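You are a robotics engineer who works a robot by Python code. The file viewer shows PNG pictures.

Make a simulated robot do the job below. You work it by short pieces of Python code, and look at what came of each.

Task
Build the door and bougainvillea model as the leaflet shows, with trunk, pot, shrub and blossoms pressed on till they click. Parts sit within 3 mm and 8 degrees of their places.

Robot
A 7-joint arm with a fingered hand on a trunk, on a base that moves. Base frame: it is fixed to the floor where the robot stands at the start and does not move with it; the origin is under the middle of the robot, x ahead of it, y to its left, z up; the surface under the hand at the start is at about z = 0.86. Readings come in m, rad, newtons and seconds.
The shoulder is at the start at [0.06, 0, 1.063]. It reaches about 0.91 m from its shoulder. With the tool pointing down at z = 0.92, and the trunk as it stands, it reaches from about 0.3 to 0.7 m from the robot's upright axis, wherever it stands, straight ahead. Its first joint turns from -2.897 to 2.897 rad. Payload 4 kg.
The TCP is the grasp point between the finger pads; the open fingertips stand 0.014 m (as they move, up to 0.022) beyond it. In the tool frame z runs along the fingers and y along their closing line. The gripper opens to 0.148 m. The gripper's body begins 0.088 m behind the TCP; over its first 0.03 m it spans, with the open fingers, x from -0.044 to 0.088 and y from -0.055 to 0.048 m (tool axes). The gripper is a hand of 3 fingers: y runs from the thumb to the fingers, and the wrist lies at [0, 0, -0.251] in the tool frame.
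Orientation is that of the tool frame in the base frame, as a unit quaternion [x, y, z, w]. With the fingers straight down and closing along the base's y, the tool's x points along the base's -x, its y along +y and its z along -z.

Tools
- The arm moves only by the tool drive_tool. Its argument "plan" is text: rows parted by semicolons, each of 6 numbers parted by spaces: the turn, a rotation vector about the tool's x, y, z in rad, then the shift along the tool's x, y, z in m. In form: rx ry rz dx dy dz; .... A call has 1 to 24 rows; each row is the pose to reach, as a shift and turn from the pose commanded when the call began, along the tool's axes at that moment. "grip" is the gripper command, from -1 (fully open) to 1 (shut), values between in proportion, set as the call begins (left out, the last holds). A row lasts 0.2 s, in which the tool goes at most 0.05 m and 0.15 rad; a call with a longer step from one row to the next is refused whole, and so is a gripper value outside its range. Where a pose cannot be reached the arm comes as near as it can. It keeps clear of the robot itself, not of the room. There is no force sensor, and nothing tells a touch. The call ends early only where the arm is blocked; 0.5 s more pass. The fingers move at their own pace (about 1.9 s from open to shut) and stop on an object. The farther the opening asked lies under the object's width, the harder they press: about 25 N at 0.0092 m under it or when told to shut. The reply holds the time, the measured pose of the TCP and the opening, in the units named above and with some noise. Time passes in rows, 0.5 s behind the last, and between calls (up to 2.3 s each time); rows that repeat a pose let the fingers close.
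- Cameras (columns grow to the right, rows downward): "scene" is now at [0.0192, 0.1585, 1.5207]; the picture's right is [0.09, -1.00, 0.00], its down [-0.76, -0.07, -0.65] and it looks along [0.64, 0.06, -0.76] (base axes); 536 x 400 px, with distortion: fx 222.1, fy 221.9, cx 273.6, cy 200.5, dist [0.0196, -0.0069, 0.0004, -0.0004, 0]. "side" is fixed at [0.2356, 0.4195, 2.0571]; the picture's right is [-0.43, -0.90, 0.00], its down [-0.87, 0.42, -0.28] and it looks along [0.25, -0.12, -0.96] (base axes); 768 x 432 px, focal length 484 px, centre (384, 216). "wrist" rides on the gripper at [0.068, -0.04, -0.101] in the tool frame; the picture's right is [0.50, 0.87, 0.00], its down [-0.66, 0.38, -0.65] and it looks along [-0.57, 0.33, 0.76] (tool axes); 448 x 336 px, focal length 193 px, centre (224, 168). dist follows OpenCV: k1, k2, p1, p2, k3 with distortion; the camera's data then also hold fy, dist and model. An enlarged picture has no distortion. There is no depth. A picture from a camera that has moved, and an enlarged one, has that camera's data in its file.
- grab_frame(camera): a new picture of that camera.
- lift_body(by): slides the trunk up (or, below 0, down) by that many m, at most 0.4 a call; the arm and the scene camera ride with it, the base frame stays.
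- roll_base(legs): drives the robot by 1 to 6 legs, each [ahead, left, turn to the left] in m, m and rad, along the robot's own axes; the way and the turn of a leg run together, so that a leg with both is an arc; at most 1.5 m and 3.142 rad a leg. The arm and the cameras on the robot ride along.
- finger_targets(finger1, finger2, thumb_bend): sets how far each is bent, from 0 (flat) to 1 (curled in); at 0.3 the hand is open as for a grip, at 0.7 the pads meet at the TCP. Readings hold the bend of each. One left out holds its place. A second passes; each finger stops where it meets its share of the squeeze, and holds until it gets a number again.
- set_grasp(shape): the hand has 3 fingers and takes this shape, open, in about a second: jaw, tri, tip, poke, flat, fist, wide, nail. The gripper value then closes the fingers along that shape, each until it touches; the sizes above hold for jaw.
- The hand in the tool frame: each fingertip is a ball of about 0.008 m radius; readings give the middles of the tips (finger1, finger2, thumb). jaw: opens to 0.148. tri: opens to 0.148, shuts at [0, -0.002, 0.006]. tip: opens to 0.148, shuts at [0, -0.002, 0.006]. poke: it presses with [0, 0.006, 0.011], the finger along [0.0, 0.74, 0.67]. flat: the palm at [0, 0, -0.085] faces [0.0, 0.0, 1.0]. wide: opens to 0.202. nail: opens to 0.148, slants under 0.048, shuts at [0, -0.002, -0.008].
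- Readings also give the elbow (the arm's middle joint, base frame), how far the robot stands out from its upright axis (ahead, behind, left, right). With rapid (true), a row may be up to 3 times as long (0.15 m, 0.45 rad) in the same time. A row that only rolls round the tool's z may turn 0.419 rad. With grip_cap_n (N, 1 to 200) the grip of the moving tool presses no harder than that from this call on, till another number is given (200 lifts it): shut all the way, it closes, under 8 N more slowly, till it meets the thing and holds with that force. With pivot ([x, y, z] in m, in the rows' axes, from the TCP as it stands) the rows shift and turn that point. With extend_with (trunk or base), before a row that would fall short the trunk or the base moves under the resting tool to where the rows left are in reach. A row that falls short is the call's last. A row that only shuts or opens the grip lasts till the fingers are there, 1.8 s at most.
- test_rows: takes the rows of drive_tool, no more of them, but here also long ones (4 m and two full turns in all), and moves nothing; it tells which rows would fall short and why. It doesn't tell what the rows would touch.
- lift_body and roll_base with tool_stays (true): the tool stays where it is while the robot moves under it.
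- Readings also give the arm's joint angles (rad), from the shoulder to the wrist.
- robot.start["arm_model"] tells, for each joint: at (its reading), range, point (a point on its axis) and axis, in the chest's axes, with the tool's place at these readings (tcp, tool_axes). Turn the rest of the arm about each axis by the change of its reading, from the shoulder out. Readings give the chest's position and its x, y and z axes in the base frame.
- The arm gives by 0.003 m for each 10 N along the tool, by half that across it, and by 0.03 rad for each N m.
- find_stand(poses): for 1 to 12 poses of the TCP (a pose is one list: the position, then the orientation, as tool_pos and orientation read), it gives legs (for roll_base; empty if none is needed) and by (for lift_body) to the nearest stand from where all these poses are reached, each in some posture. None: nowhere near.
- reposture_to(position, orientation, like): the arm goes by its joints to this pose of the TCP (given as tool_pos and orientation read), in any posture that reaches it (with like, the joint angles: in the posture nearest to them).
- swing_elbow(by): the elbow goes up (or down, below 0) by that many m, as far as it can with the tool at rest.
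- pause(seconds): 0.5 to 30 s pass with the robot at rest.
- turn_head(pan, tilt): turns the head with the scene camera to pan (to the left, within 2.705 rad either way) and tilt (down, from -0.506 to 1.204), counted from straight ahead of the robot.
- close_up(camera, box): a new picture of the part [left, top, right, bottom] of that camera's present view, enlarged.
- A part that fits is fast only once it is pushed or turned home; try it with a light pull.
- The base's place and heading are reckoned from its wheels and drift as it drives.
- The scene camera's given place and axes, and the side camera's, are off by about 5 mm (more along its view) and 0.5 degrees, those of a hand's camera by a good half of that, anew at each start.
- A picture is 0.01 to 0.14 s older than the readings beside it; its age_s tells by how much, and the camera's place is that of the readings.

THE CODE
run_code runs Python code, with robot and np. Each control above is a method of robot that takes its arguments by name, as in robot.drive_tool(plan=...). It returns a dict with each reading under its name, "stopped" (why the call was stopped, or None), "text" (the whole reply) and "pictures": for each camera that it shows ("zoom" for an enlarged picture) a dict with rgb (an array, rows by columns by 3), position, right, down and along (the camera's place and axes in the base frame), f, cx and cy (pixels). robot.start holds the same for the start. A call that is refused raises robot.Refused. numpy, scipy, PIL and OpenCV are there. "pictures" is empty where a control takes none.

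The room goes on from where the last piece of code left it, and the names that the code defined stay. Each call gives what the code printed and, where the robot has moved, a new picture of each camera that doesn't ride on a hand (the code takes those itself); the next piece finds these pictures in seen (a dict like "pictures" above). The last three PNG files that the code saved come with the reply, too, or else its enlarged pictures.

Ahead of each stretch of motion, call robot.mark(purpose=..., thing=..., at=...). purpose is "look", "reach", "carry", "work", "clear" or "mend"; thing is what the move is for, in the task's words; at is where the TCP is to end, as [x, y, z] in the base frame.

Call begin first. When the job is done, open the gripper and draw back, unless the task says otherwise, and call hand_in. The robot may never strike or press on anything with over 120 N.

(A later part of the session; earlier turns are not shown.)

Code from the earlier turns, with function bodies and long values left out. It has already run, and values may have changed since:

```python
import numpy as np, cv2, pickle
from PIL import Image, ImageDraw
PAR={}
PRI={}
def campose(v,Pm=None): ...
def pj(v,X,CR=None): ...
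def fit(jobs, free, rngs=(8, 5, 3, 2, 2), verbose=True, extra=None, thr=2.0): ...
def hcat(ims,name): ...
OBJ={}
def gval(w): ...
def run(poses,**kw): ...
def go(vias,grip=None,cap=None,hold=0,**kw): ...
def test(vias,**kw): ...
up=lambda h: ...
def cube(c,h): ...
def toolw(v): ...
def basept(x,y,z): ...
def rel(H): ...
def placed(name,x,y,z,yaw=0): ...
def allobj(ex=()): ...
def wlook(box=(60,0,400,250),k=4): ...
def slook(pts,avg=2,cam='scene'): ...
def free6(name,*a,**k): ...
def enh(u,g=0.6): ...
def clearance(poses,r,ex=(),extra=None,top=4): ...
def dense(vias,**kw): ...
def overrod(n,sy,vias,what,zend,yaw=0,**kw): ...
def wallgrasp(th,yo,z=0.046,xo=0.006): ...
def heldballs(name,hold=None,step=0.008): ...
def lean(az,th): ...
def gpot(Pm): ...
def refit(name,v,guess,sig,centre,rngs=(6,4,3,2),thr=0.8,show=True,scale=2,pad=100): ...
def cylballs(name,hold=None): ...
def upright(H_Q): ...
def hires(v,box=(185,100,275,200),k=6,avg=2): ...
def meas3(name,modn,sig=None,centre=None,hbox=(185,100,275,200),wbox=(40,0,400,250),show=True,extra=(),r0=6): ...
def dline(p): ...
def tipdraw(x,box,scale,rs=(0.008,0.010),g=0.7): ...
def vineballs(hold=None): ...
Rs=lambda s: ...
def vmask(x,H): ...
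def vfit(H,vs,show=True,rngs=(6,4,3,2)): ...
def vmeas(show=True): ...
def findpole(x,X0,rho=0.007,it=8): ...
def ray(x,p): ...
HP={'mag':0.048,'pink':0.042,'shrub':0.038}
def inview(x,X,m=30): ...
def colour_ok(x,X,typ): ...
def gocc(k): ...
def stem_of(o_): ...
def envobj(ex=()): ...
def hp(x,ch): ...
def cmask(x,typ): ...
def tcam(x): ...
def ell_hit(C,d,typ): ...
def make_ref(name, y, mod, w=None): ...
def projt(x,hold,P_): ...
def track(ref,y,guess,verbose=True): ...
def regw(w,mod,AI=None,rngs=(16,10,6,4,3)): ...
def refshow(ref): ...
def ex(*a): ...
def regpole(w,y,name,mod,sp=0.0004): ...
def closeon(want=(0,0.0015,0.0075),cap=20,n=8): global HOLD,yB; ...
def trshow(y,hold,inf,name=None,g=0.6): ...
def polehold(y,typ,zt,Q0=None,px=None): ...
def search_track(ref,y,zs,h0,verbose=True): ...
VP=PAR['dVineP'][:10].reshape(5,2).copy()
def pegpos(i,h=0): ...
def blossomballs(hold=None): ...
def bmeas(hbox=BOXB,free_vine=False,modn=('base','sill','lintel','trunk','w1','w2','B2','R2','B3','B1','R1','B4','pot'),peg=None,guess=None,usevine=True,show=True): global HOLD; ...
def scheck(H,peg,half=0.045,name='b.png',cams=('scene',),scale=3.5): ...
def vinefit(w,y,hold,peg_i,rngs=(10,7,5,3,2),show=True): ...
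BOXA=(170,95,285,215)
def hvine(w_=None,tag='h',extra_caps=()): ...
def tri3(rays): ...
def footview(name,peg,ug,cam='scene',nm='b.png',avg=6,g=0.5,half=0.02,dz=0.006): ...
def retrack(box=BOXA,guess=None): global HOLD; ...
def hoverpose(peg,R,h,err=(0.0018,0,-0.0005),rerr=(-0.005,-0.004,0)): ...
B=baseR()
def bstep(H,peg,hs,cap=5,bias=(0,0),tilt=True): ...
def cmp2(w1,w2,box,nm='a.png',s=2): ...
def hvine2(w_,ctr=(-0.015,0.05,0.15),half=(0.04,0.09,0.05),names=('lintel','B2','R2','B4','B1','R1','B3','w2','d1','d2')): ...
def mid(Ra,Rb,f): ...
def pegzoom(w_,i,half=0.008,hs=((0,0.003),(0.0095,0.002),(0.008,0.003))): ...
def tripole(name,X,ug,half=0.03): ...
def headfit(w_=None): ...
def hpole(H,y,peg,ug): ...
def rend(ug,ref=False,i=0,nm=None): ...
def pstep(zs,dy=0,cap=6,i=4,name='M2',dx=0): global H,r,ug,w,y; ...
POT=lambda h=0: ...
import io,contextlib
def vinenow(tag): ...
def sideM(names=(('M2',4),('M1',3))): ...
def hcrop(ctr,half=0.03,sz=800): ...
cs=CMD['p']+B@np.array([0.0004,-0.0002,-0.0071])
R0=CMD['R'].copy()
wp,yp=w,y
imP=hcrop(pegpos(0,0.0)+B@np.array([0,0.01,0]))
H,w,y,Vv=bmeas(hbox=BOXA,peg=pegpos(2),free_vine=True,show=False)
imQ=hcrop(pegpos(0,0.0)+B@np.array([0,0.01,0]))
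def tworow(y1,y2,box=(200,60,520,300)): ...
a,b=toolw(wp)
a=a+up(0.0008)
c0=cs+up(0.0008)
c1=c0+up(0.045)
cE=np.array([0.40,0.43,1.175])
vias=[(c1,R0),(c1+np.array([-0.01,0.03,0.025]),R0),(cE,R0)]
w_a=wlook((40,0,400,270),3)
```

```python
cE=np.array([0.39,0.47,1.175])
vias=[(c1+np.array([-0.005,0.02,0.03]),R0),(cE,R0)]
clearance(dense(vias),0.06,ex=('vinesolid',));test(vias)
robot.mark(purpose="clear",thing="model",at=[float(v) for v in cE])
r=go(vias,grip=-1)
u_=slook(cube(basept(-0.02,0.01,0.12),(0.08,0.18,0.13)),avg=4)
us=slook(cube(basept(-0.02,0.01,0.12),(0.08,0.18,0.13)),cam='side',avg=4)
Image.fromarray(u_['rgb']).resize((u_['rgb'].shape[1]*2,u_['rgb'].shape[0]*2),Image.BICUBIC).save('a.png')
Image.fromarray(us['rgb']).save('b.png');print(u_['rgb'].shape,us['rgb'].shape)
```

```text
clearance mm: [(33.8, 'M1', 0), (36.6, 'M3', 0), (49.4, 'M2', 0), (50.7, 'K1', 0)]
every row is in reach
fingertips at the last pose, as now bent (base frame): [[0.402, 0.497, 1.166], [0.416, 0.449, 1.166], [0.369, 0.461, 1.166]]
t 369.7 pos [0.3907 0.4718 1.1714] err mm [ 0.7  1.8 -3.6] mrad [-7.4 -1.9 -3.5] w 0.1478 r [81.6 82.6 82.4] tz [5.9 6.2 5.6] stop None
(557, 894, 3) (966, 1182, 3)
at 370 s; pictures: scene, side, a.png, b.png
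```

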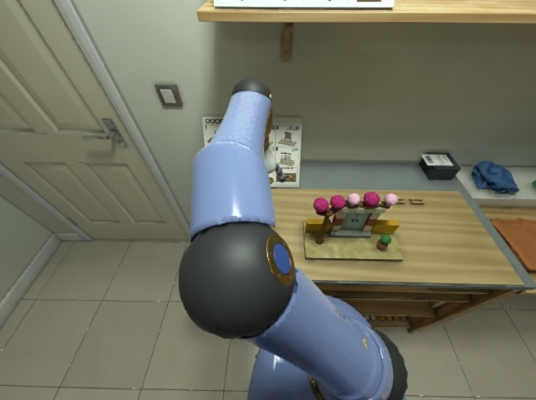

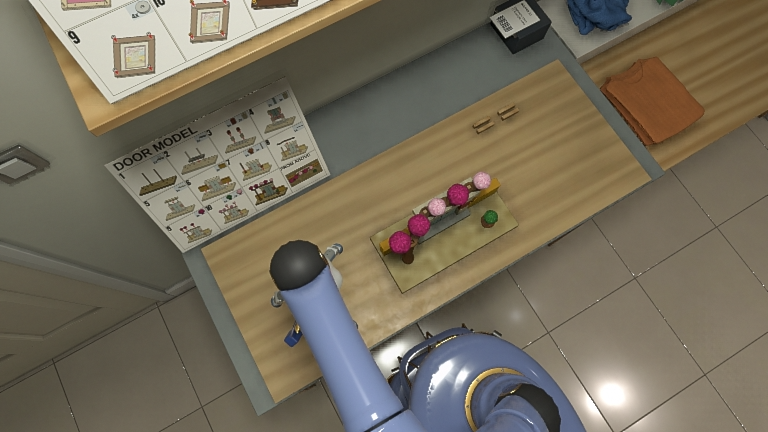

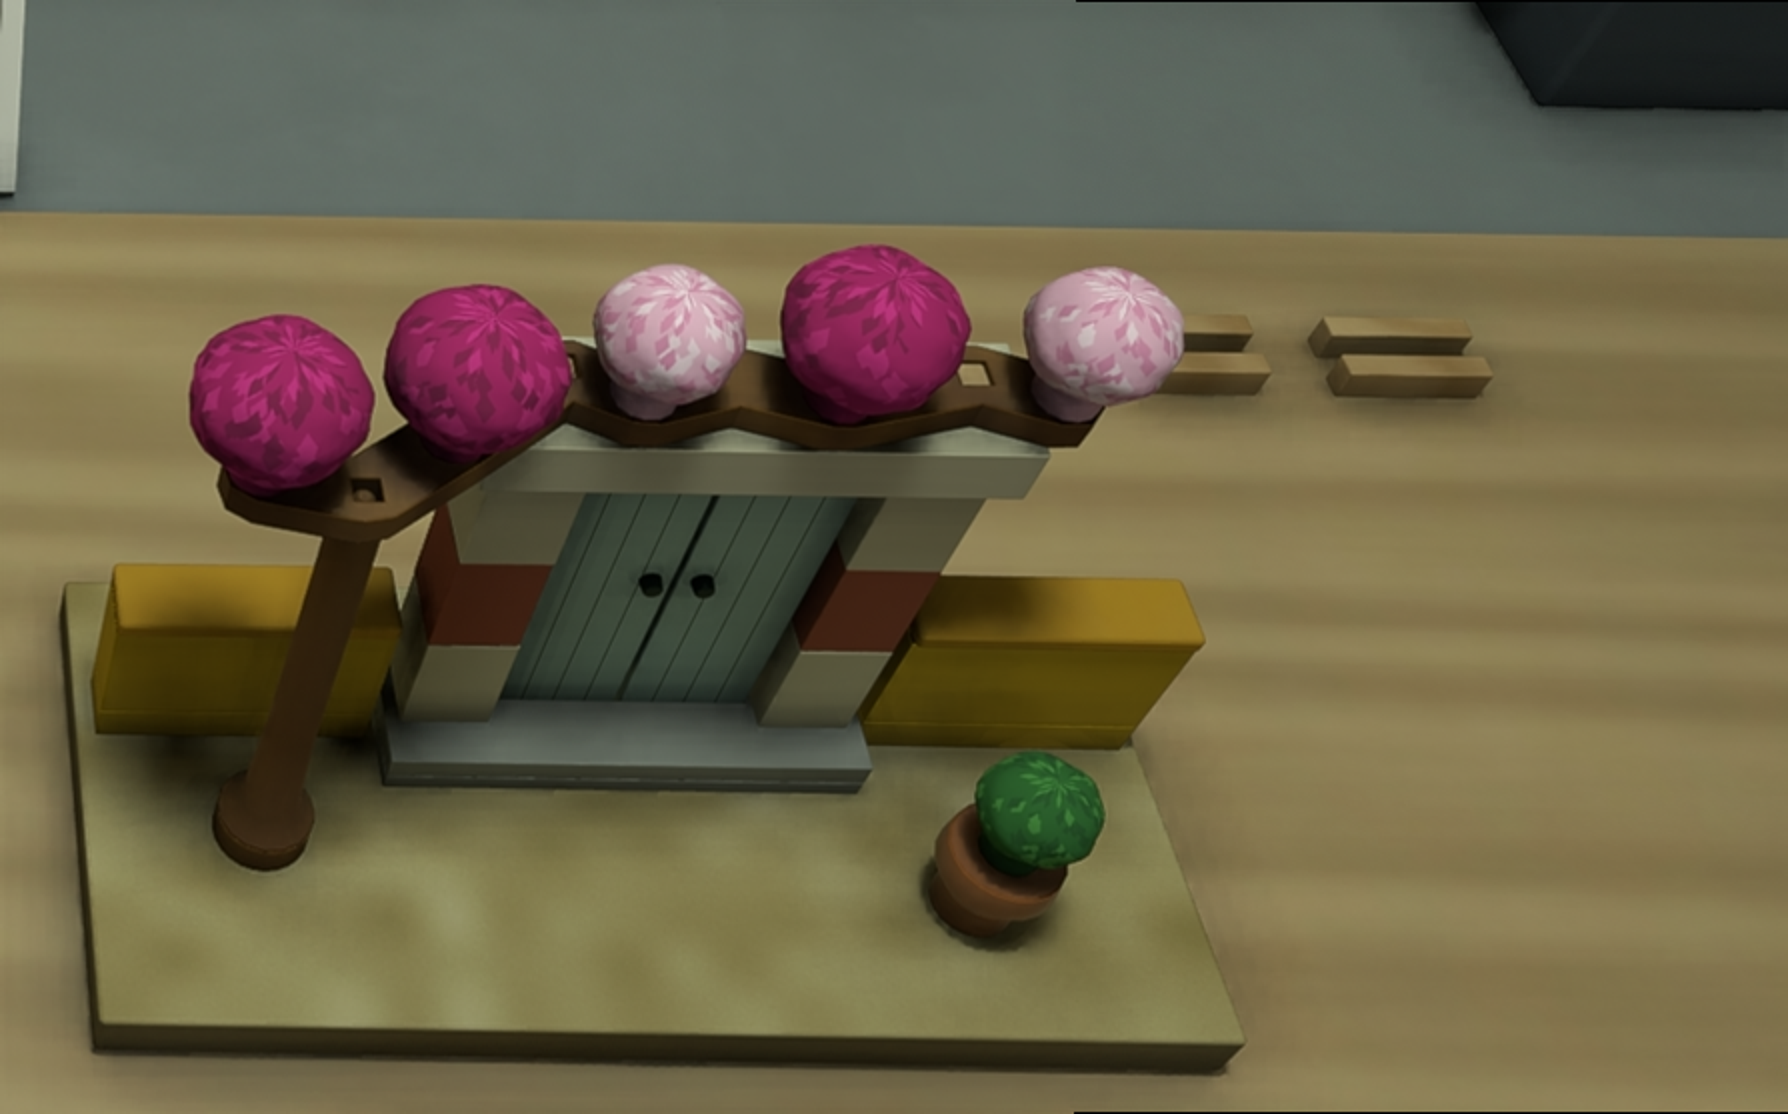

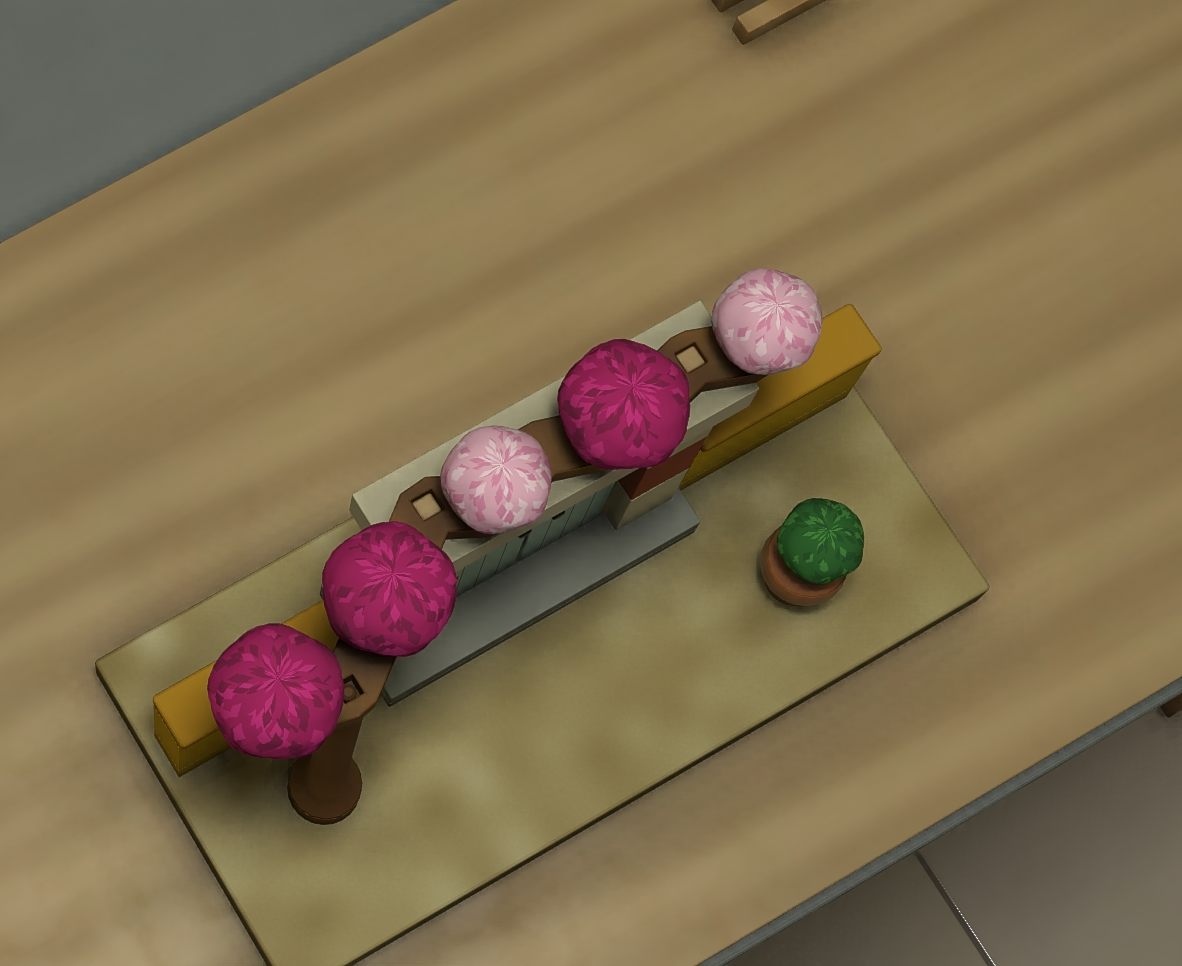

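```python
fit([(u_,envobj(['vine']),allobj())],[u_['own']],rngs=(4,3,2),verbose=False)
Vv=vinenow('_fin')
for n in('sill','B1','B2','R1','R2','B3','B4','d1','d2','lintel','w1','w2','trunk','pot'):
    F=free6(n,*OBJ[n]['pose'](PAR),tag='_fin');AI2=allobj([n])+[F];PRI[F['key']][1][:]=[0.002,0.002,0.002,0.03,0.02,0.02]
    SD=fit([(u_,[F],AI2),(us,[F],AI2)],[F['key']],rngs=(4,3,2),verbose=False);print(n,*rel(F),' before',*rel(OBJ[n]))
for n,P in(('K2',pegpos(0)),('M3',pegpos(1)),('K1',pegpos(2)),('M1',pegpos(3)),('M2',pegpos(4)),('G',POT())):
    with contextlib.redirect_stdout(io.StringIO()): X,_=tripole(n,P+up(HP[OBJ[n]['type']]),u_)
    print(n,'top - expected',np.round(B.T@(X-P-up(HP[OBJ[n]['type']]))*1e3,2))
ims=[]
for n,P in(('K2',pegpos(0)),('M3',pegpos(1)),('K1',pegpos(2)),('M1',pegpos(3)),('M2',pegpos(4)),('G',POT())):
    footview(n,P,u_,nm='t.png',g=0.6);ims.append(Image.open('t.png').crop((800,200,1600,780)).resize((560,406)))
S=Image.new('RGB',(1680,812))
for i,im in enumerate(ims): S.paste(im,(560*(i%3),406*(i//3)))
S.save('a.png')
z=robot.close_up(camera='side',box=[215,130,335,230])['pictures']['zoom']['rgb'];print(z.shape)
Image.fromarray(z).resize((z.shape[1]*2,z.shape[0]*2),Image.BICUBIC).rotate(-27,Image.BICUBIC,expand=True).save('b.png')
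```

```text
SC360/vine 86/90 med0.39; SI361/vine 58/69 med0.27
[  0.41  -0.44 165.37] [3.7 0.2 0.1] [0.11 0.11 0.23 1.11 2.32 1.96]
0 [-0.11  0.17  0.23]
1 [0.07 0.17 0.34]
2 [0.22 0.18 0.43]
3 [0.38 0.22 0.53]
4 [0.53 0.26 0.62]
sill [-0.25 -0.23  0.54] [ 2.8 -5.5  3.2]  before [-0.23 -0.31  0.56] [-1.  -3.6  2.6]
B1 [  0.14 -56.24  16.43] [4.9 7.9 0.5]  before [  0.13 -56.28  16.64] [-1.   2.9 -4.6]
B2 [ 0.13 56.01 16.04] [ 3.2 10.2 -1.5]  before [ 0.11 56.13 16.17] [-0.1 10.2 -3.7]
R1 [  0.35 -56.41  59.51] [-10.3  -8.7 -11.5]  before [  0.21 -56.29  59.56] [-9.8 -3.6 -7.7]
R2 [ 0.88 56.03 59.31] [  3.3 -11.6   0.4]  before [ 0.37 56.35 59.6 ] [-1.5 -9.1  8.6]
B3 [  0.03  55.92 101.92] [-1.6  0.4  3. ]  before [ -0.13  56.   101.79] [ 1.8 -0.5  9.7]
B4 [ -0.12 -55.76 101.94] [ 3.7 -1.  -5.7]  before [ -0.16 -55.9  102.18] [ 1.9 -0.6 -7.8]
d1 [-0.27 20.39  7.  ] [-1.  -3.1 12.6]  before [-0.17 20.05  7.  ] [-0.1 -0.3 13.3]
d2 [ -0.26 -21.05   7.2 ] [-1.1 -1.7 12.6]  before [ -0.21 -21.32   7.2 ] [-0.3 -0.4  8.3]
lintel [ -0.28  -0.05 145.33] [ 5.3 -3.4  2.6]  before [ -0.26  -0.12 145.01] [ 0.9 -3.2  1.6]
w1 [ -0.3  120.78   0.05] [-0.7  1.3  6.6]  before [ -0.19 120.77   0.  ] [-0.4 -2.   4.9]
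w2 [   0.34 -120.65   -0.21] [ 0.1 -1.8 -0.2]  before [   0.13 -120.5     0.  ] [-0.4 -1.8 -0.6]
trunk [-44.11 115.05   0.57] [1.9 1.8 0. ]  before [-43.97 114.92   0.3 ] [ 0.1 -0.   0. ]
pot [ -64.86 -100.34   -0.07] [-10.5  -9.    0. ]  before [ -65.12 -100.09    0.3 ] [-2.4 -0.7  0. ]
K2 top - expected [-2.09  3.48  9.86]
M3 top - expected [ 0.94  0.08 -1.  ]
K1 top - expected [ 0.63 -0.43 -1.07]
M1 top - expected [ 0.71 -0.24 -0.34]
M2 top - expected [ 1.06  0.21 -0.9 ]
G top - expected [ 0.37 -1.19 -1.97]
(432, 768, 3)
at 370 s; pictures: t.png, a.png, b.png
```

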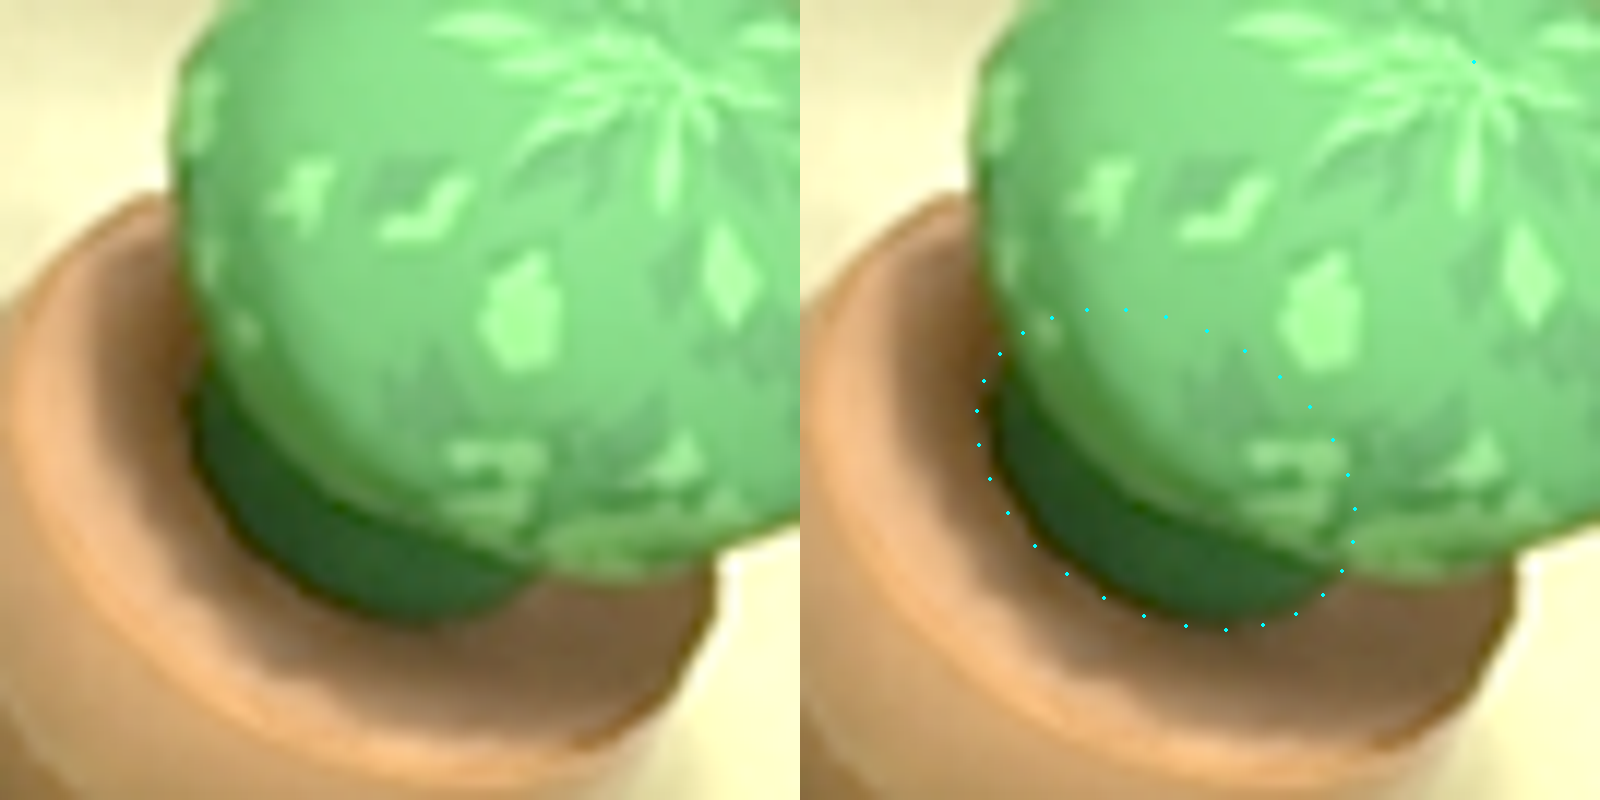

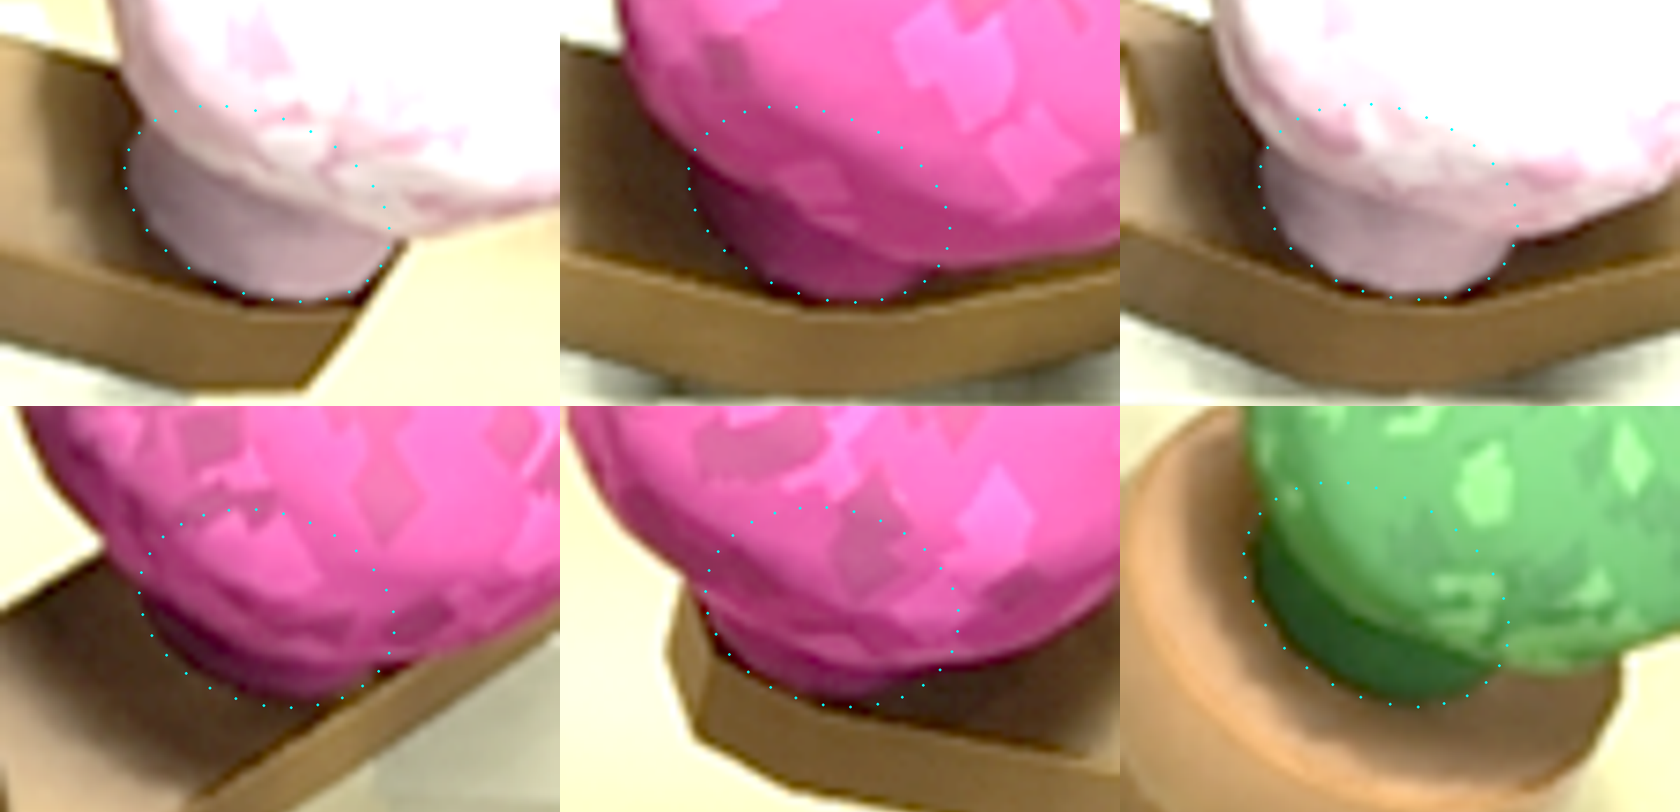

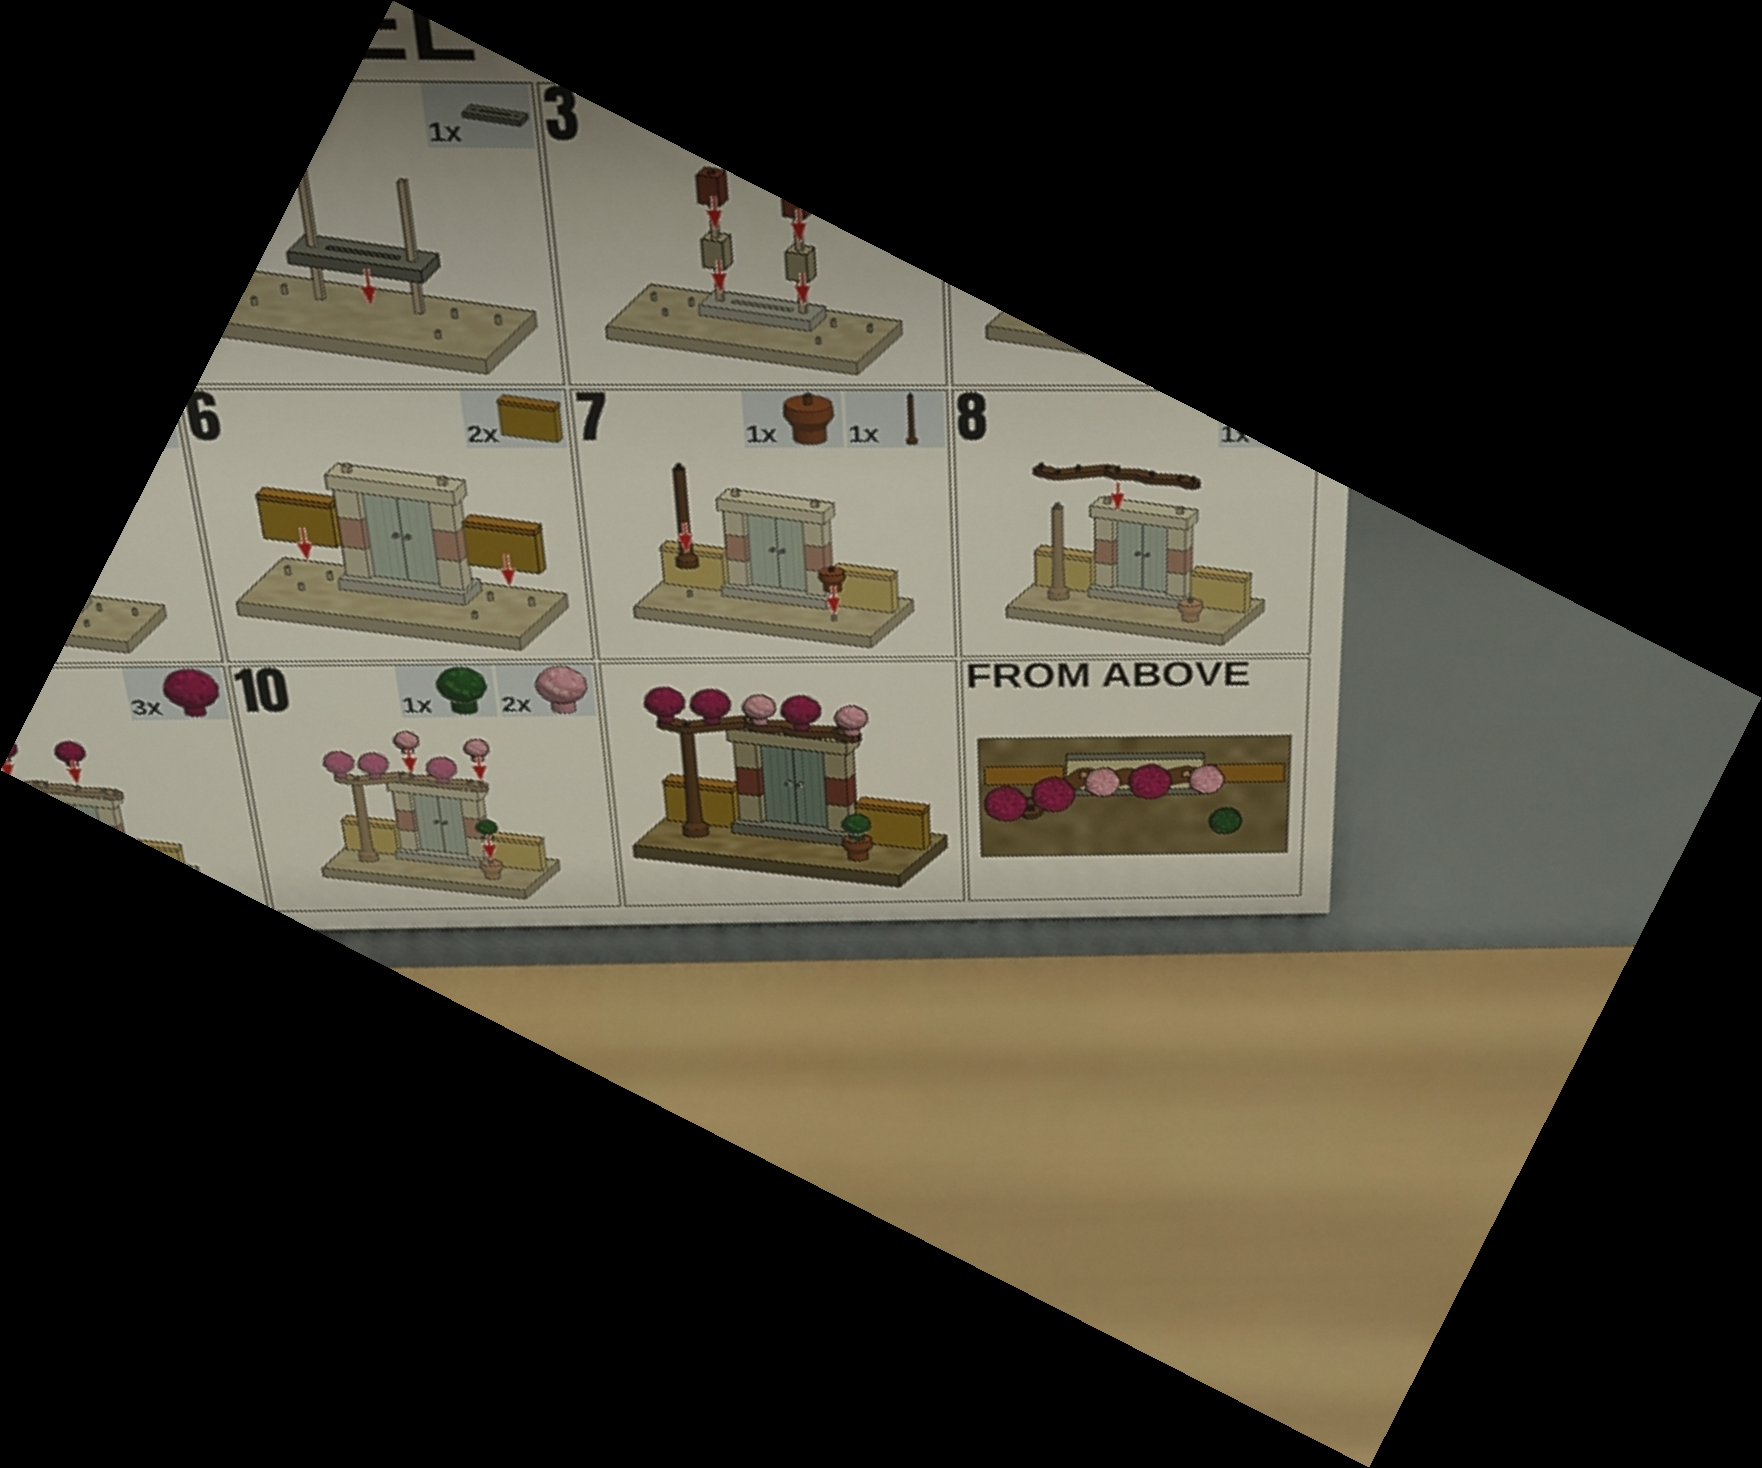

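```python
X=pegpos(0)+up(HP['pink']);ims=[]
for cam in('scene','side'):
    q=slook(cube(X-up(0.018),0.03),cam=cam,avg=8)
    if cam=='scene': PAR[q['own']][:]=PAR[u_['own']]
    p,sc,s=findpole(q,X,rho=0.005);C,d=ray(q,p);e=(X-C)-((X-C)@d)*d;print(cam,'off',np.round(-e*1e3,2),round(sc,2))
    c=pj(q,np.array([X-up(0.018)]))[0];C,Rc=campose(q);s=q['f']/((X-C)@Rc[:,2])*0.03;bx=[int(c[0]-s),int(c[1]-s),int(c[0]+s),int(c[1]+s)];k=800/(bx[2]-bx[0])
    im=Image.fromarray(q['rgb']).crop(bx).resize((800,int((bx[3]-bx[1])*k)),Image.BICUBIC);dd=ImageDraw.Draw(im);a=np.linspace(0,2*np.pi,30)
    for x_,y_ in (pj(q,np.r_[pegpos(0)+np.c_[0.009*np.cos(a),0.009*np.sin(a),0*a],[X]])-bx[:2]+.5)*k-.5: dd.ellipse([x_-3,y_-3,x_+3,y_+3],fill=(0,160,255))
    ims.append(im)
hcat(ims,'a.png')
```

```text
scene off [-1.03 -0.79 -0.47] 0.34
side off [0.18 0.1  0.01] 0.2
at 370 s; pictures: a.png
```

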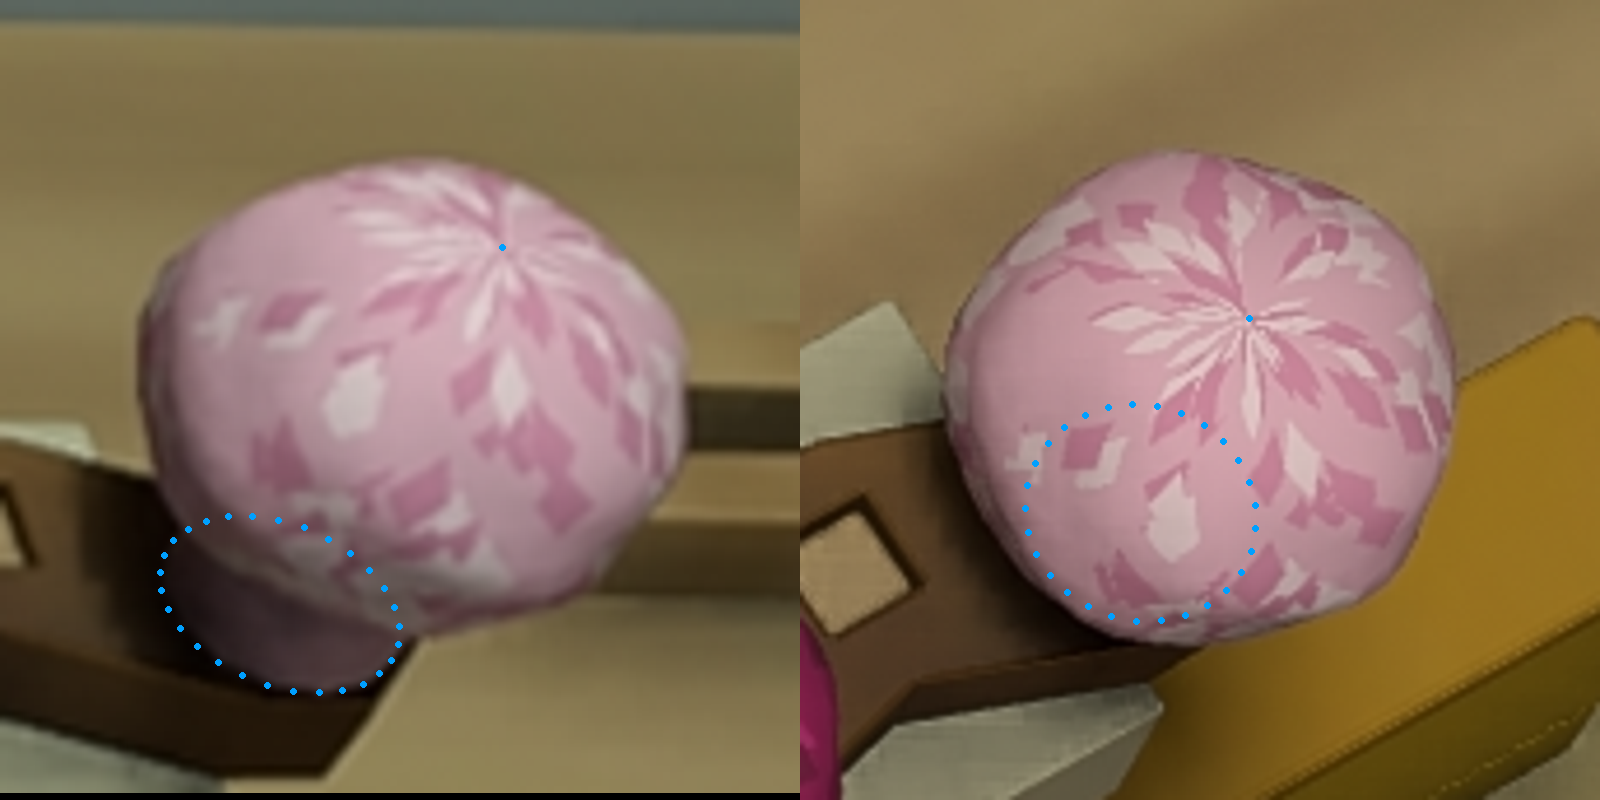

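Request:
hand_in()

```text
Handed in.
```

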